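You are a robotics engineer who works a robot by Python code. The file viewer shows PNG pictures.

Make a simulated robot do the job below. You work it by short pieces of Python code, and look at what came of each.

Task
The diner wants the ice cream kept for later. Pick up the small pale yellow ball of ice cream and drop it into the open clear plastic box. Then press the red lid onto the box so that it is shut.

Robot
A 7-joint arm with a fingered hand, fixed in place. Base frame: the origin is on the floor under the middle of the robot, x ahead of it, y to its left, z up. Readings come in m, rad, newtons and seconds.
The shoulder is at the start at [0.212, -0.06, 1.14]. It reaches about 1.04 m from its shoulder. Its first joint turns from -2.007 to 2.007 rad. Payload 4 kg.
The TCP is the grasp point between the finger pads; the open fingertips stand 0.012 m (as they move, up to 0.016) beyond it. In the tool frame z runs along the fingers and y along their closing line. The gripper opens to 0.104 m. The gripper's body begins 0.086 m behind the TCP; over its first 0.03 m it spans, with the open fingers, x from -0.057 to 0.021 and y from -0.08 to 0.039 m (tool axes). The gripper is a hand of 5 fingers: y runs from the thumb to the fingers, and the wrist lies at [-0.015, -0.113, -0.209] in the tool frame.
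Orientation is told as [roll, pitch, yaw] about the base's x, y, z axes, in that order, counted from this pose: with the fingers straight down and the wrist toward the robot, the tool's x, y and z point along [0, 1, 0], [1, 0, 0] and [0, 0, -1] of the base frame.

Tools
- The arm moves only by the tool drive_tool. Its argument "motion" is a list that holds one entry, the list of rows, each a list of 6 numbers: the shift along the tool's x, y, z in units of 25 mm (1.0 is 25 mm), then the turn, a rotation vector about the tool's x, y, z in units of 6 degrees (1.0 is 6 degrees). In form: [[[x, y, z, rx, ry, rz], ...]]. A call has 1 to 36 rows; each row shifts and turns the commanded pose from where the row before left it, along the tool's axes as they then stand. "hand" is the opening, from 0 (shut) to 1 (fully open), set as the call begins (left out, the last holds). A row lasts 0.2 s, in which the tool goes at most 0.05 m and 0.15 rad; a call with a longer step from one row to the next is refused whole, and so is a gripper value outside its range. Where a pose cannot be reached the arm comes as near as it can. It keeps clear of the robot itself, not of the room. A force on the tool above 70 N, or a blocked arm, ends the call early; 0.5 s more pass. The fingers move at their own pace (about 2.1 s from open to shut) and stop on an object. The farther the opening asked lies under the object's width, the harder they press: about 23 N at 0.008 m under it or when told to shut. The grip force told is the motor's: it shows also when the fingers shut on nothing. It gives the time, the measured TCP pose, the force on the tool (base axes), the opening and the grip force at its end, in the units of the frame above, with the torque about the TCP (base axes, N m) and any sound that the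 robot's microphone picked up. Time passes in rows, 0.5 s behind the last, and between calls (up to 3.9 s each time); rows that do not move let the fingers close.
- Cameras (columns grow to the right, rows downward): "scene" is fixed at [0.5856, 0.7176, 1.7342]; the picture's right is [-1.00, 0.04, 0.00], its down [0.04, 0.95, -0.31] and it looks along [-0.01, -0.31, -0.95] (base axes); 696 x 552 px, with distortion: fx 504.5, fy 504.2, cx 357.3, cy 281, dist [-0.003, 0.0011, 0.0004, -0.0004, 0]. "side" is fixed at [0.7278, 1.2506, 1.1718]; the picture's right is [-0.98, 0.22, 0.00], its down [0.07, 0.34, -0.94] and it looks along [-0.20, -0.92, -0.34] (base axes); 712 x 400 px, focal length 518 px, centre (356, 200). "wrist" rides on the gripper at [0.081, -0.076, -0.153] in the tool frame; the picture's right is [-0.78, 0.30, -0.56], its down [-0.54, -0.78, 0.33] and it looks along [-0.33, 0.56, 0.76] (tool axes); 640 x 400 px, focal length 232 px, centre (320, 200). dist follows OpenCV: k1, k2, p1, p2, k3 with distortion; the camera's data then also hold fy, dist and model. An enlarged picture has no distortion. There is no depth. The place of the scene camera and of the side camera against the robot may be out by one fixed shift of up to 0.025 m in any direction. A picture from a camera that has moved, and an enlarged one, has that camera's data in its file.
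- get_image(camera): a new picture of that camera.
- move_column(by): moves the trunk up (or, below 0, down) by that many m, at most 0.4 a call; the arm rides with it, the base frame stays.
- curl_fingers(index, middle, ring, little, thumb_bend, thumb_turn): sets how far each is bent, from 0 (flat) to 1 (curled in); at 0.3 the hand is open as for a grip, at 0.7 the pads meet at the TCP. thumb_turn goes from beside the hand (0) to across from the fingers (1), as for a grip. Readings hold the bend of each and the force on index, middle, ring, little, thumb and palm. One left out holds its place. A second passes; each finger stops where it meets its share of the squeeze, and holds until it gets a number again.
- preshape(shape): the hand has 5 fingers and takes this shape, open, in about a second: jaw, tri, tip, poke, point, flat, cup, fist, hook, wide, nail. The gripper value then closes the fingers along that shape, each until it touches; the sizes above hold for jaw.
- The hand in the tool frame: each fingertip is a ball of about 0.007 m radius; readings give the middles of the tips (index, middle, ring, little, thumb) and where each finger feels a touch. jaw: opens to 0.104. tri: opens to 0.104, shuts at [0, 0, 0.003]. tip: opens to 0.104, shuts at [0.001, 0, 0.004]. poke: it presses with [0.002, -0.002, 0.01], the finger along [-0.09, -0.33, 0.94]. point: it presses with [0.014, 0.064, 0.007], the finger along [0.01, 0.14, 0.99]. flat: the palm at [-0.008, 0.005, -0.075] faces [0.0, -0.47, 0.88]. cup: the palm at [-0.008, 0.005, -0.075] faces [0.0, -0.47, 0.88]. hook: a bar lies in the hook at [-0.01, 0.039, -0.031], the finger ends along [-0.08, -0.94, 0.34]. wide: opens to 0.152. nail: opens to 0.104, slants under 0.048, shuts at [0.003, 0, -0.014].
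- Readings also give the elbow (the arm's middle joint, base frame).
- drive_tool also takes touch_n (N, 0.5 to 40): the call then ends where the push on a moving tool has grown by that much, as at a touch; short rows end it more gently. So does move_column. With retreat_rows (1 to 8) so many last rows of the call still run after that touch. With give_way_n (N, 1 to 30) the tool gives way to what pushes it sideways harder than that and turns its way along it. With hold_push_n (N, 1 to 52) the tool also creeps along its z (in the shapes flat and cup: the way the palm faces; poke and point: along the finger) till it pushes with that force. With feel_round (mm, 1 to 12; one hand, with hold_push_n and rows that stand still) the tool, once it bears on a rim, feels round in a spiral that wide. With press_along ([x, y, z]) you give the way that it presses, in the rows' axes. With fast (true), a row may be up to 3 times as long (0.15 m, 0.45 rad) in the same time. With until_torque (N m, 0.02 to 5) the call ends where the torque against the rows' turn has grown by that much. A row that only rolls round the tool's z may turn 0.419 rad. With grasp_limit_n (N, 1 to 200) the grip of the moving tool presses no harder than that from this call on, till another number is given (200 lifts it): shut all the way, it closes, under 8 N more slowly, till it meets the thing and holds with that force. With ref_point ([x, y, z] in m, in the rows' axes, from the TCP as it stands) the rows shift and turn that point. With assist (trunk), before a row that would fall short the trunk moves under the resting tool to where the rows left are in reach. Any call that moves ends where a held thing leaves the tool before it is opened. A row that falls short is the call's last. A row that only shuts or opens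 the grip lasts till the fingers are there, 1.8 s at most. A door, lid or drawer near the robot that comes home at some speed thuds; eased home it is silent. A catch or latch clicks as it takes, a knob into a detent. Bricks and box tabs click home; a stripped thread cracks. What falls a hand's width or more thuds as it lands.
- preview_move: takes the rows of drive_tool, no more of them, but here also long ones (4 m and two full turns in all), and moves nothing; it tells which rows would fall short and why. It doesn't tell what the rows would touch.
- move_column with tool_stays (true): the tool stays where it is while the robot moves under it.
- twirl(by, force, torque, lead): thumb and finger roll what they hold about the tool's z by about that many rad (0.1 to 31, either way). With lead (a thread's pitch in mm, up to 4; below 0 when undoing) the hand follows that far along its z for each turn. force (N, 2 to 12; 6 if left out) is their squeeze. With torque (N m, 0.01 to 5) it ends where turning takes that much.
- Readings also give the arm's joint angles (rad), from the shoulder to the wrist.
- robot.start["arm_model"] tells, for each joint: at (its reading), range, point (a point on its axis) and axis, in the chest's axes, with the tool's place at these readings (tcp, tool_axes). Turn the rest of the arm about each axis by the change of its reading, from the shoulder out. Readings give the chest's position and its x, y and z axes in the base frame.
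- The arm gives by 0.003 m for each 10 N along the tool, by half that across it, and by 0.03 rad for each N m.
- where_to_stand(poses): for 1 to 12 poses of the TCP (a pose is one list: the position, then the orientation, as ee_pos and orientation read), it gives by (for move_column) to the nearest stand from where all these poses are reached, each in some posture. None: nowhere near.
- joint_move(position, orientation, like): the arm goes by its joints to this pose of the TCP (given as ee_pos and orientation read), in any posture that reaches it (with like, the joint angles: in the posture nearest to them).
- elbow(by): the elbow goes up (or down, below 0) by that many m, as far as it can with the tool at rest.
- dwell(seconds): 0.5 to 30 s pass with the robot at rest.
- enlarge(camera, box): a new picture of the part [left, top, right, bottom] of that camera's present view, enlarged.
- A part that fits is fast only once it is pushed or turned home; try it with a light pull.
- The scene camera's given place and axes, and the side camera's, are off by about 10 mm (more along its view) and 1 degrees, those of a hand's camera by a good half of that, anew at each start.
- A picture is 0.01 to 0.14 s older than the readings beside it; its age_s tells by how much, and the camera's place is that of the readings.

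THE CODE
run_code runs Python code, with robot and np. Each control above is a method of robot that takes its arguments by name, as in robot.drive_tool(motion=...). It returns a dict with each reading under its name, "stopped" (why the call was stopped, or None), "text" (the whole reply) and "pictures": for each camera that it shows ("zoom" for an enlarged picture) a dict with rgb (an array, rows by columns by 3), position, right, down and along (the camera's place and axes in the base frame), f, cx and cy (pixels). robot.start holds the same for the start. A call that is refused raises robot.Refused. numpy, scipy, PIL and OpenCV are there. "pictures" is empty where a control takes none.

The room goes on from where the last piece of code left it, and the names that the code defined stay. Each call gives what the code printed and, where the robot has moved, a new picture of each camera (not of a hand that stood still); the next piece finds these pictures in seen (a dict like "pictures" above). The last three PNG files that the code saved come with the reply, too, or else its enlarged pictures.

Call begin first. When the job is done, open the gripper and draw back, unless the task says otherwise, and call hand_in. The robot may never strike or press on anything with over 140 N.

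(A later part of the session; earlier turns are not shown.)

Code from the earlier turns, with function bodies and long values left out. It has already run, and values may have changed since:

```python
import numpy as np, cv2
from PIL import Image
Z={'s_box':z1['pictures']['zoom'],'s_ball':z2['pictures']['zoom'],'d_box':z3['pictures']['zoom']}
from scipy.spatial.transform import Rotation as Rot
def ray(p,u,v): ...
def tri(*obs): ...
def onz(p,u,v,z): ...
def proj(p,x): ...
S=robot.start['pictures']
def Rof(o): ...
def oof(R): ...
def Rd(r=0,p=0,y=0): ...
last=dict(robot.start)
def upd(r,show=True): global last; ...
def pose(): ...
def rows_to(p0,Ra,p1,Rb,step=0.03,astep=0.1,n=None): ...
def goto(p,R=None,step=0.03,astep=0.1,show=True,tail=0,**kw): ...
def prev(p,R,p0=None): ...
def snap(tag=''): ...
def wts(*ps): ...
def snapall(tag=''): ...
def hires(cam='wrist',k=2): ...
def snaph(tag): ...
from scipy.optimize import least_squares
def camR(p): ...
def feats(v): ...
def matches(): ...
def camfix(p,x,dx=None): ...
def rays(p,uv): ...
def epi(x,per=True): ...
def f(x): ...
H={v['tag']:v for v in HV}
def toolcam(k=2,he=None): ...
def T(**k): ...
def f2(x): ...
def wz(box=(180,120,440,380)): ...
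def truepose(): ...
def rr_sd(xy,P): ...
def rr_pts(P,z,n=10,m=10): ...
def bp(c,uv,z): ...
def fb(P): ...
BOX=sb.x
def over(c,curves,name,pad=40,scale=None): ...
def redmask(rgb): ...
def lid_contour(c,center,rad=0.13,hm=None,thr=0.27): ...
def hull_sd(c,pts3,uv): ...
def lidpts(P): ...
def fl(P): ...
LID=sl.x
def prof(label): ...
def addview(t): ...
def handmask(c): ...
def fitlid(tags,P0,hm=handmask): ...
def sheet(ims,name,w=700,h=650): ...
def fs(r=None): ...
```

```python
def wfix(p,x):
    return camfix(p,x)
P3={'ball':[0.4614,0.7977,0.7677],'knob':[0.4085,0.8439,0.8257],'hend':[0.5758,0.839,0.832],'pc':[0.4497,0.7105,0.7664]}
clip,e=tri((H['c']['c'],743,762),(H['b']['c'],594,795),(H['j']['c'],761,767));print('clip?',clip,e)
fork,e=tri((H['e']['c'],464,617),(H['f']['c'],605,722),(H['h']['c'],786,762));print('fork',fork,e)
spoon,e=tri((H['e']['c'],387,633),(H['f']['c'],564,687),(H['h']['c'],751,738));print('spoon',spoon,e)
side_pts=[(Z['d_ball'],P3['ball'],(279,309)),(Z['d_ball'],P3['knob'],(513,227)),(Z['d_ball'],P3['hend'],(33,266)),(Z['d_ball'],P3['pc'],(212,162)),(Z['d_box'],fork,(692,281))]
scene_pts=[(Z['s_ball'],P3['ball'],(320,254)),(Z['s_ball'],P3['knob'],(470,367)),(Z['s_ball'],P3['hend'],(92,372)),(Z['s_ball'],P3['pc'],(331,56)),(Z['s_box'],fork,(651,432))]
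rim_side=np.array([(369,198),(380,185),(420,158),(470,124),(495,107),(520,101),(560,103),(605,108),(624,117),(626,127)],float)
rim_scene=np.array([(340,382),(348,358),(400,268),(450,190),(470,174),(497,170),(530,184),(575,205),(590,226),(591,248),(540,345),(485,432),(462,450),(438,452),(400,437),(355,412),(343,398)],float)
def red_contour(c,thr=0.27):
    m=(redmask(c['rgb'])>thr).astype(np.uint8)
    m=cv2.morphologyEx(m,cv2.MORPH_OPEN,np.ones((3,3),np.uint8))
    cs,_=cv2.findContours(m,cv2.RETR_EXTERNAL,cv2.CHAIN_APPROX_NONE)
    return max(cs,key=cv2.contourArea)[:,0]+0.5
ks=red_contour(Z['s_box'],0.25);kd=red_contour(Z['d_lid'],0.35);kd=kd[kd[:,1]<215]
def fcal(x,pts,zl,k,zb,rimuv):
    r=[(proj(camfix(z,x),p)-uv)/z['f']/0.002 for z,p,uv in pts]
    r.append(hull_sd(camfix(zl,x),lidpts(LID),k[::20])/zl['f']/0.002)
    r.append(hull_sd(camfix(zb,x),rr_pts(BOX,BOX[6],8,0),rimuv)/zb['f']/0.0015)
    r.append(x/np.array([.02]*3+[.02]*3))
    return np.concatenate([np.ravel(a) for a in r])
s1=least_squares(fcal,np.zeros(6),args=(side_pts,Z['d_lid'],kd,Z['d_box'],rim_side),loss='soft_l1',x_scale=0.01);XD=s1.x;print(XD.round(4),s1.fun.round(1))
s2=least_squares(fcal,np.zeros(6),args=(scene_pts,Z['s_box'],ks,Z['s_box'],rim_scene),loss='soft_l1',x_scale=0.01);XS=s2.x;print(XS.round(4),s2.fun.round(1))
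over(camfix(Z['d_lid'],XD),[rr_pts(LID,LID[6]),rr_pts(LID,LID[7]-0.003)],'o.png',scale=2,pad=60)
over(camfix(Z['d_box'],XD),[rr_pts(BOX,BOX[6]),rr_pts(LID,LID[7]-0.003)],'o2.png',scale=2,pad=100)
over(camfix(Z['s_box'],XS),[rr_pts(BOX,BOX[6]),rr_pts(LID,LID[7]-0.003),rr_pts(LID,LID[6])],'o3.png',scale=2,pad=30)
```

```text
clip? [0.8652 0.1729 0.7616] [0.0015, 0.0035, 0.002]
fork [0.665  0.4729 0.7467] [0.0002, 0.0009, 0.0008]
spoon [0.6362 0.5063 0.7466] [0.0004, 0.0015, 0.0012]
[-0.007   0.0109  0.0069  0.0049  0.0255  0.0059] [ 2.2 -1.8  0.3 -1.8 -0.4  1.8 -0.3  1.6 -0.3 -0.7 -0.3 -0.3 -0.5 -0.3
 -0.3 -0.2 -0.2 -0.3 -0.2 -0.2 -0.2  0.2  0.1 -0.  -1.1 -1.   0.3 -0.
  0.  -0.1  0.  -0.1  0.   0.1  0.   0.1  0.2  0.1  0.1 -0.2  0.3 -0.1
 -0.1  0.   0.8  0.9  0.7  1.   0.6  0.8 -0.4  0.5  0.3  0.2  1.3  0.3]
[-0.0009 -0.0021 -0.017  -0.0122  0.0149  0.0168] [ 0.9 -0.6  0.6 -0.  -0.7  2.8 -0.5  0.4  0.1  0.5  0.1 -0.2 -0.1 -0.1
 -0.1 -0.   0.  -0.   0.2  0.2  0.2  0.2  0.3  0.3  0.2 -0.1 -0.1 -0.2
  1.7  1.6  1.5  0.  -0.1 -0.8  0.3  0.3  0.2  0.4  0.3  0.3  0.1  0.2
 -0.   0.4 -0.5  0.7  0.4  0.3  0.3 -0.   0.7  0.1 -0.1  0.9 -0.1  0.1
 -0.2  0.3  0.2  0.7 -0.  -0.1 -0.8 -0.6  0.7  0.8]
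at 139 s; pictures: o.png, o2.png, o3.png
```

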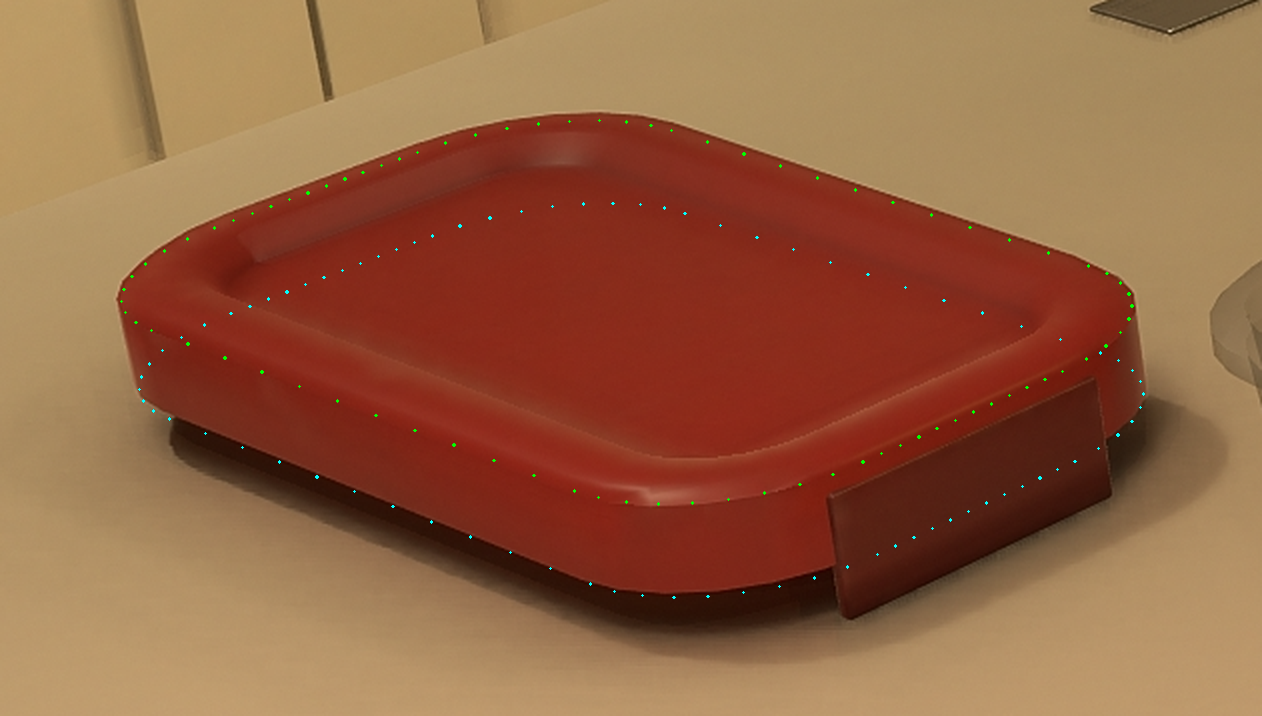

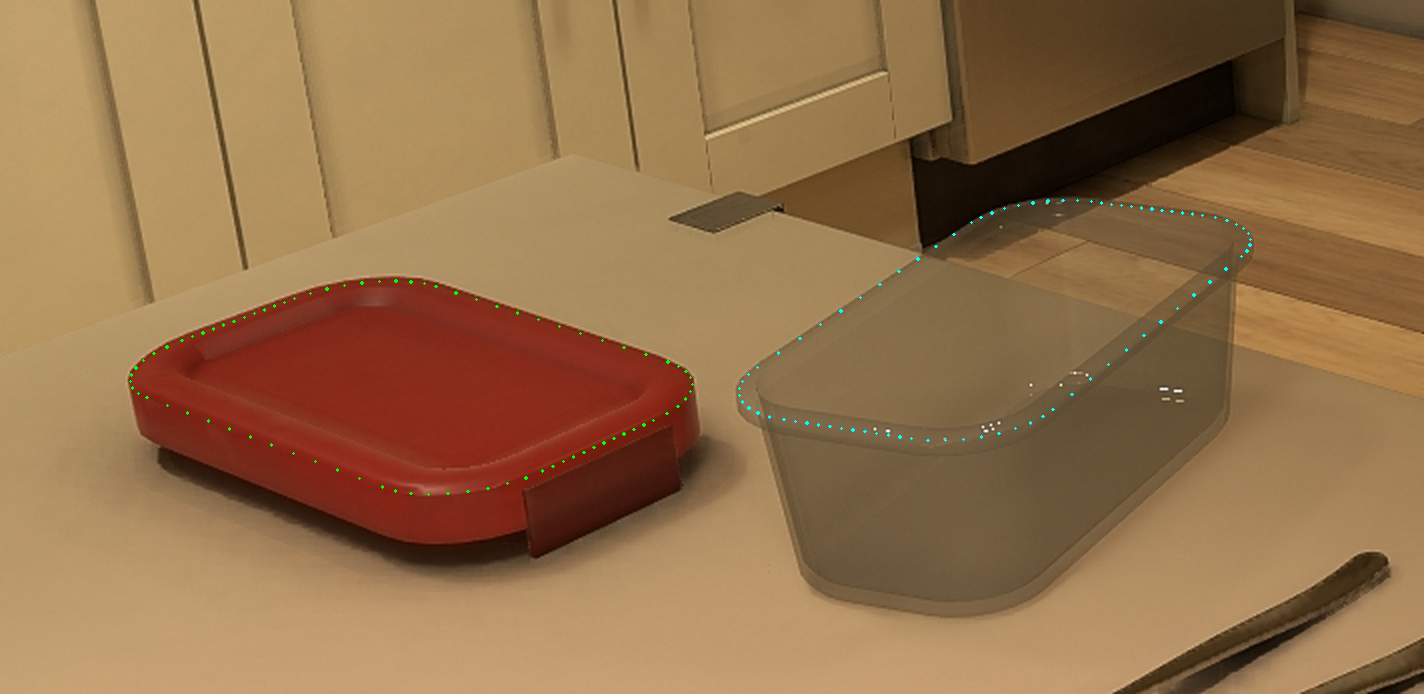

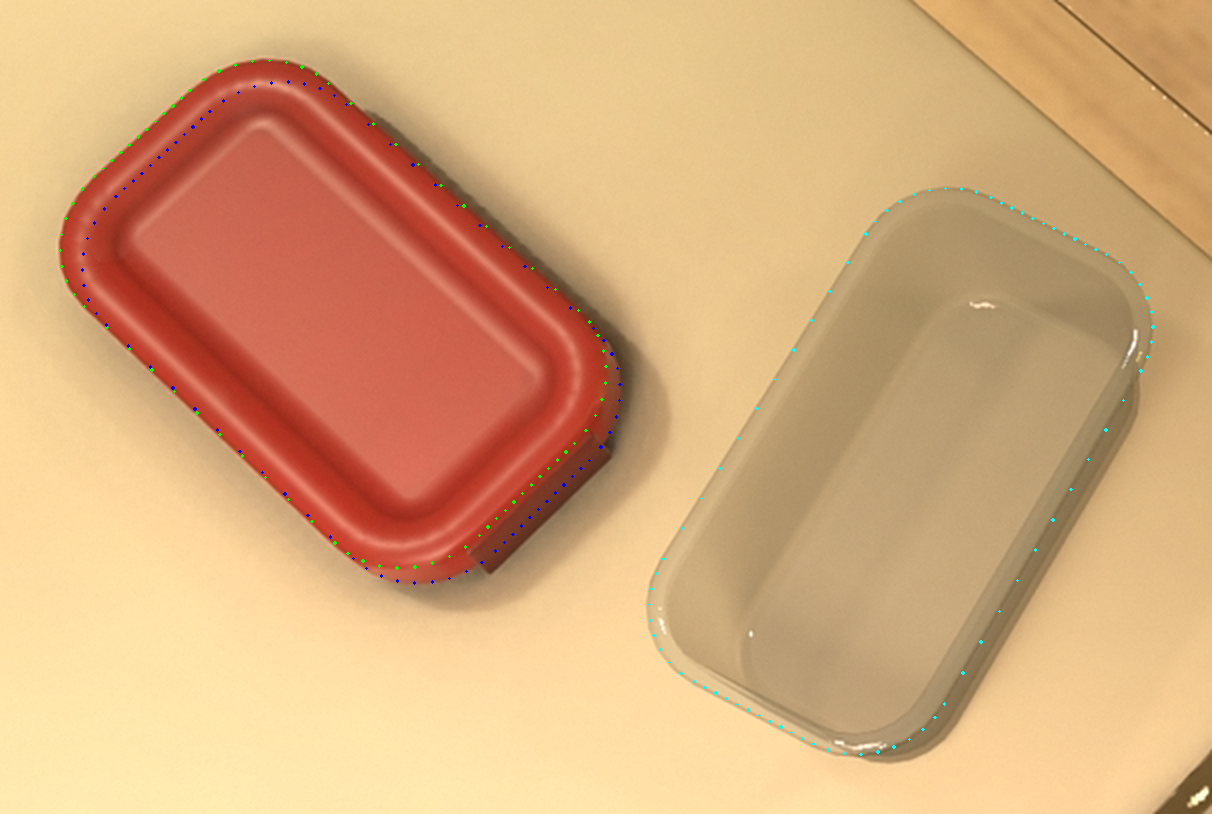

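```python
LA,LB,LR=0.0838,0.0480,0.0285
def parts():
    main=lidpts([0,0,0,LA,LB,LR,0,0.019])
    tab=np.array([[x,y,z] for x in (0.083,0.0857) for y in (-0.0225,0.0225) for z in (-0.0075,0.0135)])
    plug=np.vstack([rr_pts([0,0,0,LA-0.008,LB-0.008,0.02],z,8,0) for z in (0,-0.008)])
    return [main,tab,tab*[-1,1,1],plug]
PARTS=parts()
def Tl(x,pts): return pts@Rot.from_euler('xyz',x[3:6]).as_matrix().T+x[:3]
def clean_contour(c,x0,thr=0.27):
    rgb=c['rgb'];m=(redmask(rgb)>thr).astype(np.uint8)
    roi=np.zeros_like(m);cv2.fillConvexPoly(roi,cv2.convexHull(proj(c,Tl(x0,PARTS[0]*[1.25,1.4,3]-[0,0,0.02])).astype(np.int32)),1)
    m&=roi;m=cv2.morphologyEx(m,cv2.MORPH_OPEN,np.ones((3,3),np.uint8))
    cs,_=cv2.findContours(m,cv2.RETR_EXTERNAL,cv2.CHAIN_APPROX_NONE)
    k=np.vstack([q[:,0] for q in cs if cv2.contourArea(q)>300])
    x=rgb.astype(float);hand=((x[...,1]>x[...,0]*0.92)&(x[...,0]<150)).astype(np.uint8)
    hand=cv2.dilate(hand,np.ones((9,9),np.uint8))
    ok=(hand[k[:,1],k[:,0]]==0)&(k[:,0]>2)&(k[:,1]>2)&(k[:,0]<m.shape[1]-3)&(k[:,1]<m.shape[0]-3)
    return k[ok]+0.5
def lid_sd(c,x,uv): return np.min([hull_sd(c,Tl(x,p),uv) for p in PARTS],0)+0.5
def zoomat(cam,pt,half):
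    base={'side':camfix(S['side'],XD),'scene':camfix(S['scene'],XS)}[cam]
    u=proj(base,pt);w,h=half
    z=robot.enlarge(camera=cam,box=[int(u[0]-w),int(u[1]-h),int(u[0]+w),int(u[1]+h)])['pictures']['zoom']
    return camfix(z,XD if cam=='side' else XS)
def lidviews(x0):
    return [wz((170,110,440,350)),zoomat('side',x0[:3],(70,40)),zoomat('scene',x0[:3],(65,52))]
def fit6(cs,x0,name='o.png',w=(1,1,1)):
    ks=[clean_contour(c,x0,0.3 if i==1 else 0.26)[::4] for i,c in enumerate(cs)]
    sc=[((x0[:3]-c['position'])@c['along'])/c['f']*1000 for c in cs]
    def f(x): return np.concatenate([lid_sd(c,x,k)*s_*w_ for c,k,s_,w_ in zip(cs,ks,sc,w)])
    x=x0
    for fs_ in (2,0.8,0.4):
        x=least_squares(f,x,loss='cauchy',f_scale=fs_,x_scale=[.001]*3+[.01]*3).x
    print('lid',x[:3].round(4),np.degrees(x[3:]).round(2),'med',[np.median(abs(lid_sd(c,x,k)*s_)).round(2) for c,k,s_ in zip(cs,ks,sc)])
    if name:
        cur=[Tl(x,rr_pts([0,0,0,LA,LB,LR],z)) for z in (0,0.016)]+[Tl(x,PARTS[1])]
        sheet([over(c,cur,None,scale=1.1,pad=60) for c in cs],name,w=720,h=520)
    return x
x0=np.array([0.917,0.322,0.757,0,0.04,np.radians(135)])
cs=lidviews(x0);XL=fit6(cs,x0)
a,R=truepose();print('lid in tool',(R.T@(XL[:3]-a)).round(4))
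```

```text
lid [0.9227 0.3241 0.7601] [  1.37   3.13 135.44] med [np.float64(1.65), np.float64(1.72), np.float64(1.34)]
lid in tool [-0.0055  0.0065  0.014 ]
at 139 s; pictures: o.png
```

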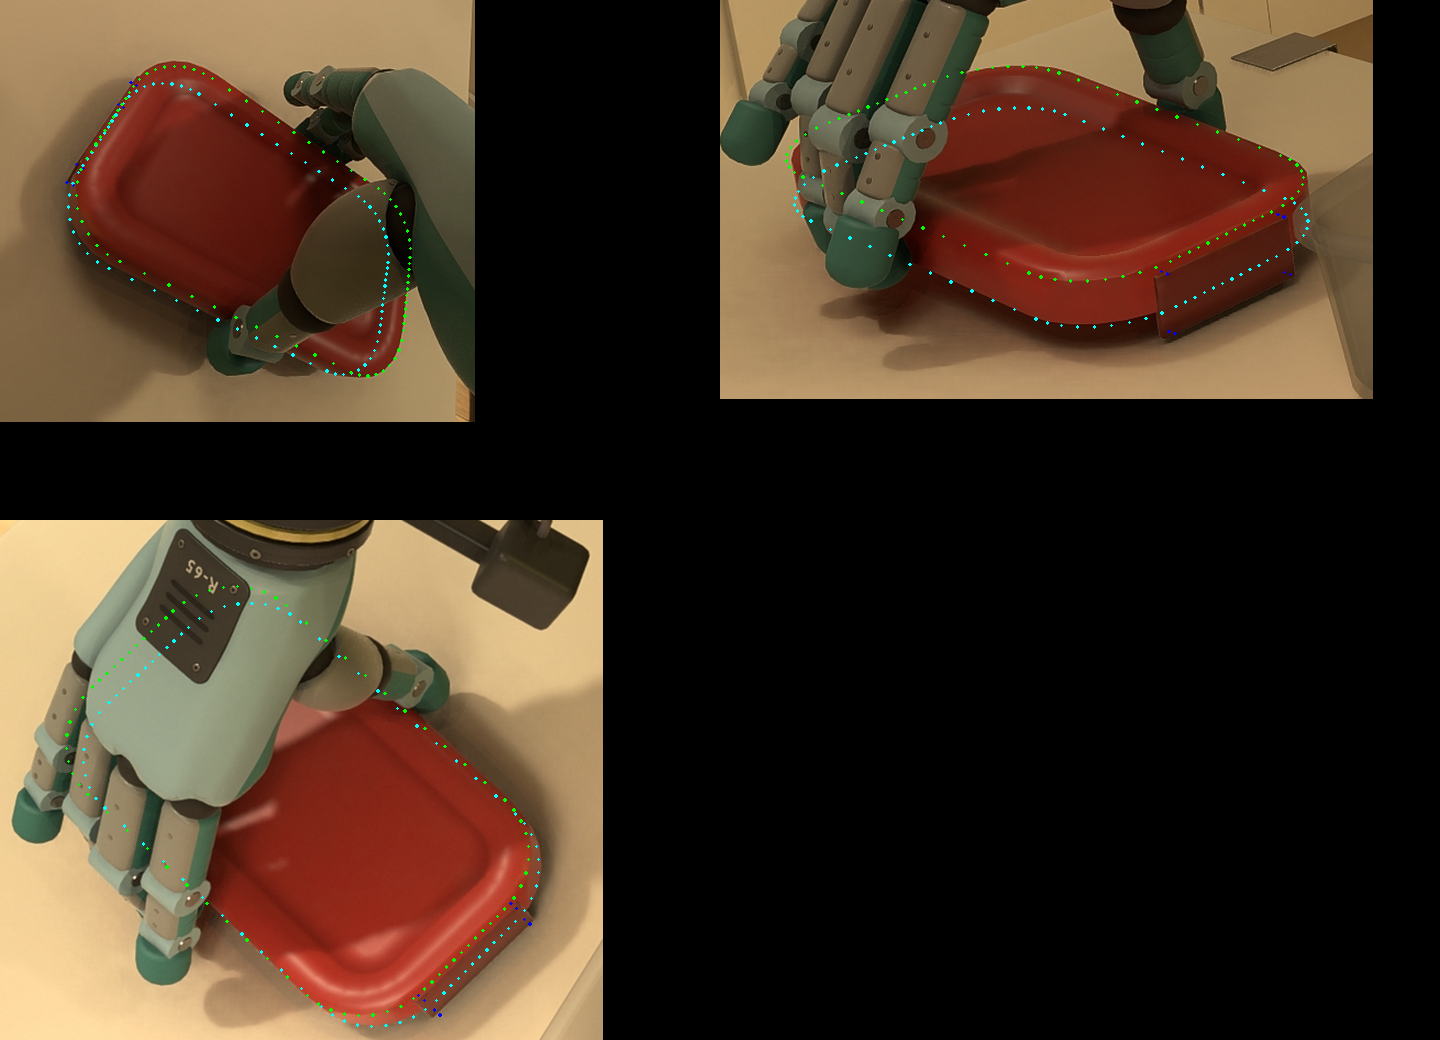

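```python
upd(robot.drive_tool(motion=[[[0,0,-0.08,0,0,0]]*3+[[0]*6]*3]));fs()
upd(robot.dwell(seconds=2))
x0=XL+[0,0,0.006,0,0,0];cs=lidviews(x0);XL=fit6(cs,x0)
a,R=truepose();print('lid in tool',(R.T@(XL[:3]-a)).round(4))
```

```text
t 140.0 pos [0.9132, 0.3223, 0.7793] ori [-0.3  0.3 45.4] F [0.2, 0.0, -0.3] M [-0.04, 0.01, -0.04] w 0.1133 ff 6.4 [0.0, 4.6, 1.8, 0.0, 6.5, 0.1] stop None {}
 bend [0.18, 0.31, 0.32, 0.1, 0.32, 1.0] 
 tips [[0.0075, 0.0759, -0.0056], [-0.0121, 0.0568, 0.0042], [-0.0279, 0.057, 0.0005], [-0.0486, 0.0699, -0.03], [-0.0047, -0.0513, 0.0033]] 
 touch [None, [-0.0112, 0.0518, 0.0047], [-0.0279, 0.0513, -0.0017], None, [-0.0031, -0.0456, -0.0065]] 
 forces [0.0, 4.6, 1.8, 0.0, 6.5, 0.1]
t 142.0 pos [0.9132, 0.3222, 0.7793] ori [-0.3  0.3 45.4] F [-0.5, -0.3, 0.5] M [-0.07, 0.0, -0.05] w 0.1133 ff 6.2 [0.0, 4.6, 1.7, 0.1, 6.4, 0.0] stop None {}
lid [0.9222 0.3236 0.7667] [  1.96   2.21 135.3 ] med [np.float64(0.83), np.float64(5.75), np.float64(1.36)]
lid in tool [-0.0054  0.007   0.0134]
at 142 s; pictures: scene, wrist, side, o.png
```

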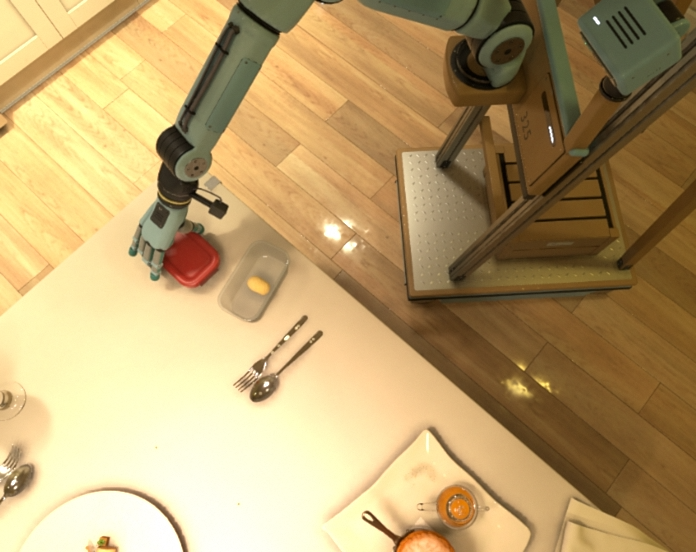

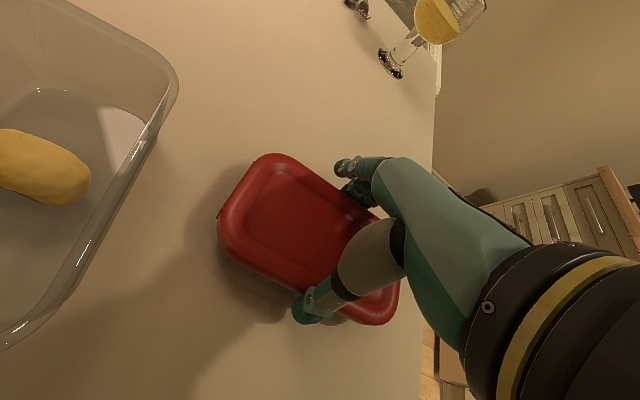

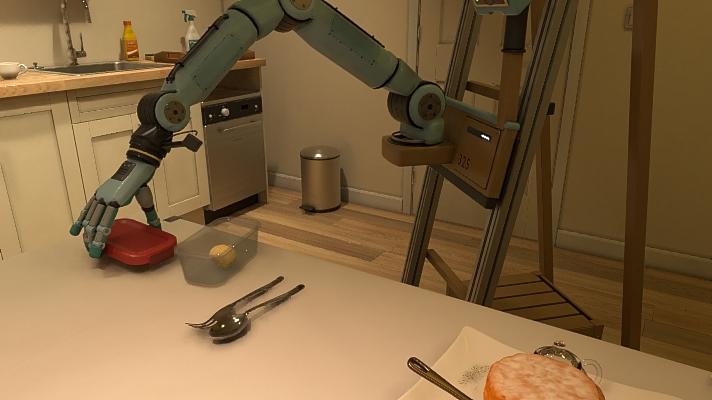

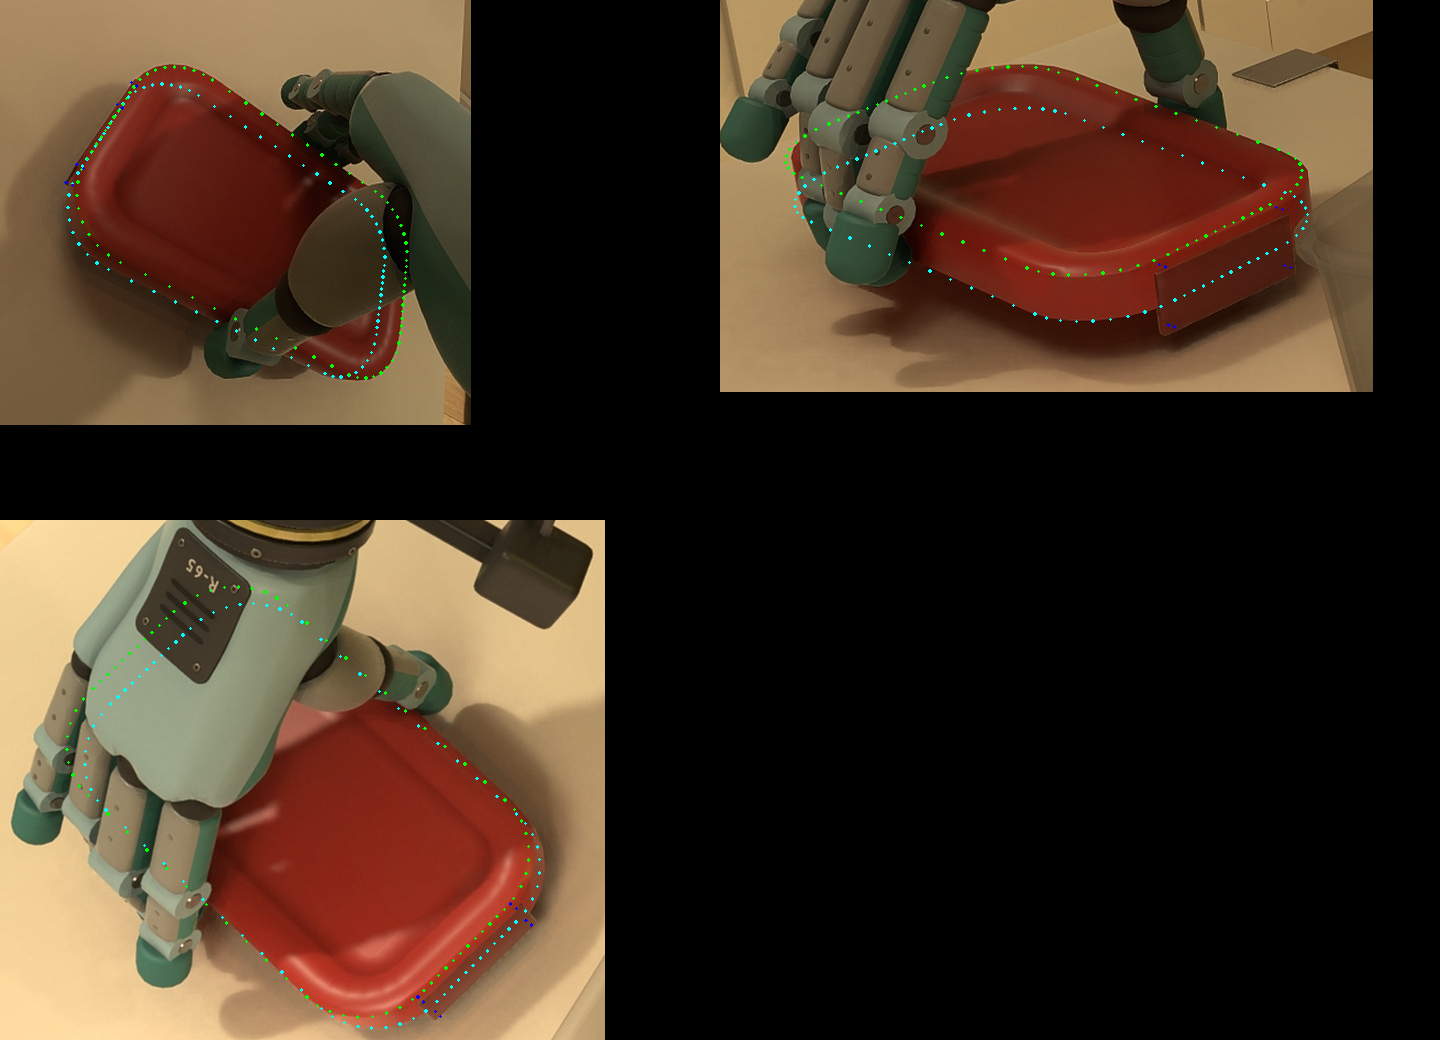

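```python
goto(pose()[0]*[1,1,0]+[0,0,0.86],None,step=0.01,tail=1);fs()
if not last['stopped']:
    Rp=Rd(0,0,np.degrees(BOX[2])-90)
    pp=np.array([BOX[0],BOX[1],0])-Rp@np.array([-0.0055,0.006,0])
    goto(pp+[0,0,0.86],Rp,step=0.012,astep=0.06,tail=3);fs();print(last['joint angles'])
    a,R=truepose()
    x0=np.r_[a+R@np.array([-0.0055,0.0065,0.014]),0.02,0.05,BOX[2]]
    cs=lidviews(x0);XL=fit6(cs,x0)
    print('lid in tool',(R.T@(XL[:3]-a)).round(4))
    Image.fromarray(robot.enlarge(camera='side',box=[150,170,290,295])['pictures']['zoom']['rgb']).save('o3.png')
```

```text
t 144.2 pos [0.9124, 0.3233, 0.8604] ori [-0.3  0.4 45.5] F [1.4, 0.8, 0.3] M [0.01, 0.03, 0.01] w 0.1133 ff 6.6 [0.0, 4.6, 1.8, 0.0, 6.4, 0.1] stop None {}
 bend [0.18, 0.31, 0.32, 0.1, 0.32, 1.0] 
 tips [[0.0075, 0.0759, -0.0056], [-0.0121, 0.0568, 0.0042], [-0.0279, 0.057, 0.0005], [-0.0486, 0.0699, -0.03], [-0.0047, -0.0513, 0.0033]] 
 touch [None, [-0.011, 0.0518, 0.0051], [-0.0282, 0.0526, -0.0015], None, [-0.0036, -0.0457, -0.0067]] 
 forces [0.0, 4.6, 1.8, 0.0, 6.4, 0.1]
t 149.8 pos [0.7594, 0.4166, 0.859] ori [  0.1  -0.1 -30.7] F [-0.2, 0.0, -0.4] M [0.0, 0.01, -0.05] w 0.1133 ff 7.1 [0.0, 4.5, 1.8, 0.0, 6.4, 0.0] stop None {}
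 bend [0.18, 0.31, 0.32, 0.1, 0.32, 1.0] 
 tips [[0.0075, 0.0759, -0.0056], [-0.0121, 0.0568, 0.0042], [-0.0279, 0.057, 0.0005], [-0.0486, 0.0699, -0.03], [-0.0047, -0.0513, 0.0033]] 
 touch [None, [-0.0108, 0.0525, 0.0047], [-0.028, 0.0524, -0.0011], None, [-0.0044, -0.0451, -0.0066]] 
 forces [0.0, 4.5, 1.8, 0.0, 6.4, 0.0]
[-1.302, 0.836, -0.679, 1.365, -0.185, 0.932, 1.477]
lid [0.7648 0.4107 0.8463] [ 3.37  2.14 56.84] med [np.float64(2.86), np.float64(1.02), np.float64(2.15)]
lid in tool [-0.0022  0.0093  0.0145]
at 150 s; pictures: scene, wrist, side, o.png, o3.png
```

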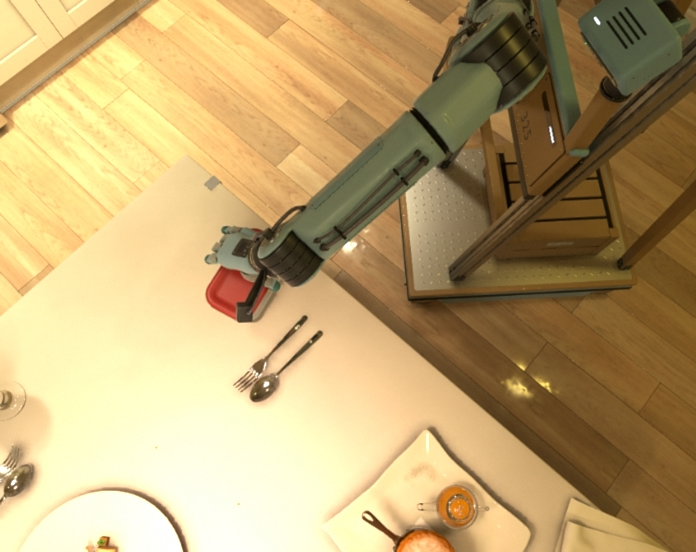

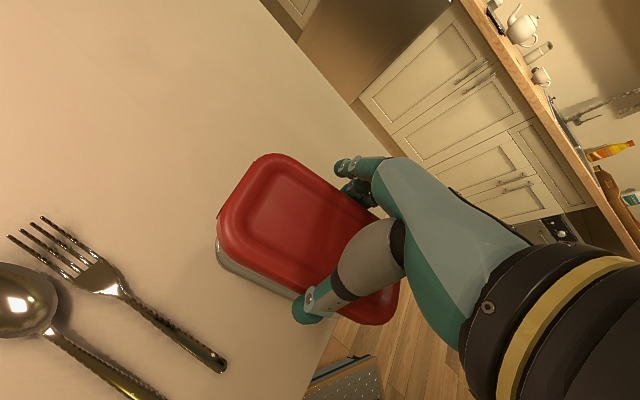

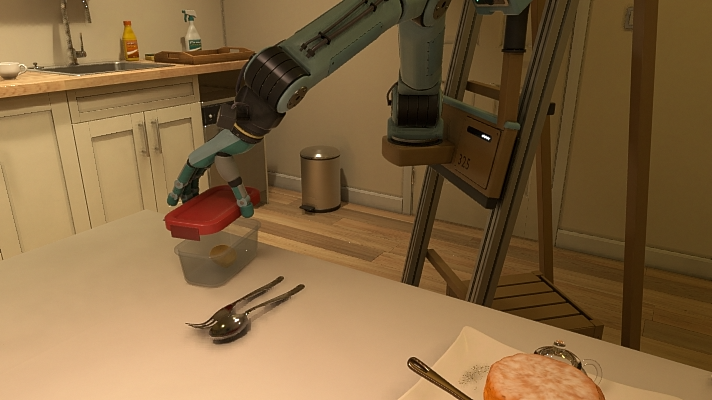

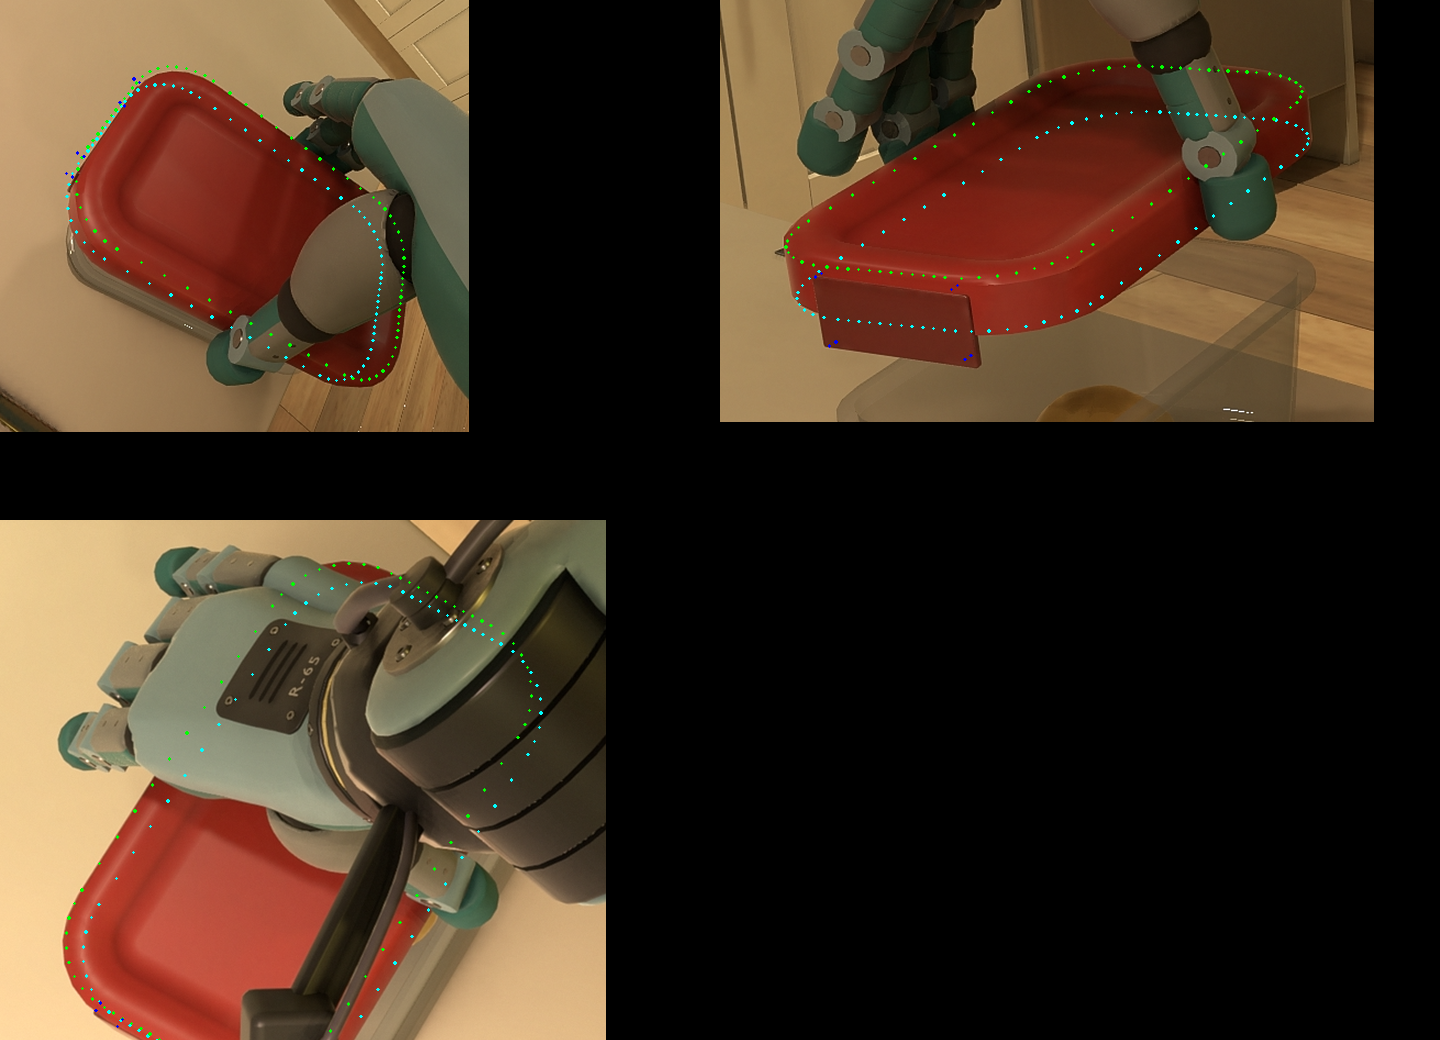

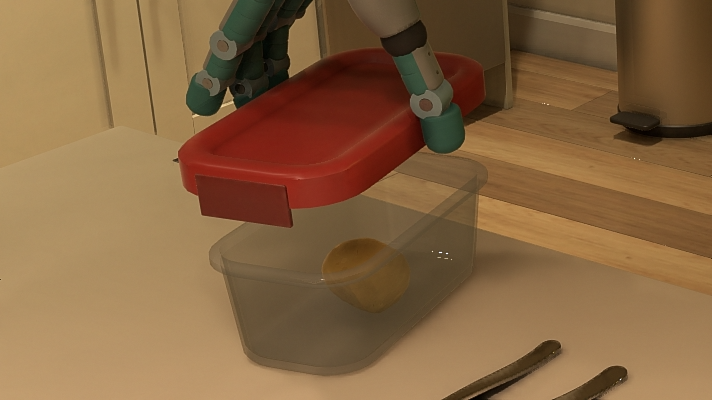

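```python
D1=robot.enlarge(camera='side',box=[155,180,275,247])['pictures']['zoom']
D2=robot.enlarge(camera='side',box=[155,213,275,290])['pictures']['zoom']
D3=robot.enlarge(camera='wrist',box=[195,140,415,335])['pictures']['zoom']
Image.fromarray(D1['rgb']).resize((1424,800),Image.LANCZOS).save('o.png')
Image.fromarray(D2['rgb']).resize((1424,800),Image.LANCZOS).save('o2.png')
Image.fromarray(D3['rgb']).resize((1280,800),Image.LANCZOS).save('o3.png')
```

```text
at 150 s; pictures: o.png, o2.png, o3.png
```

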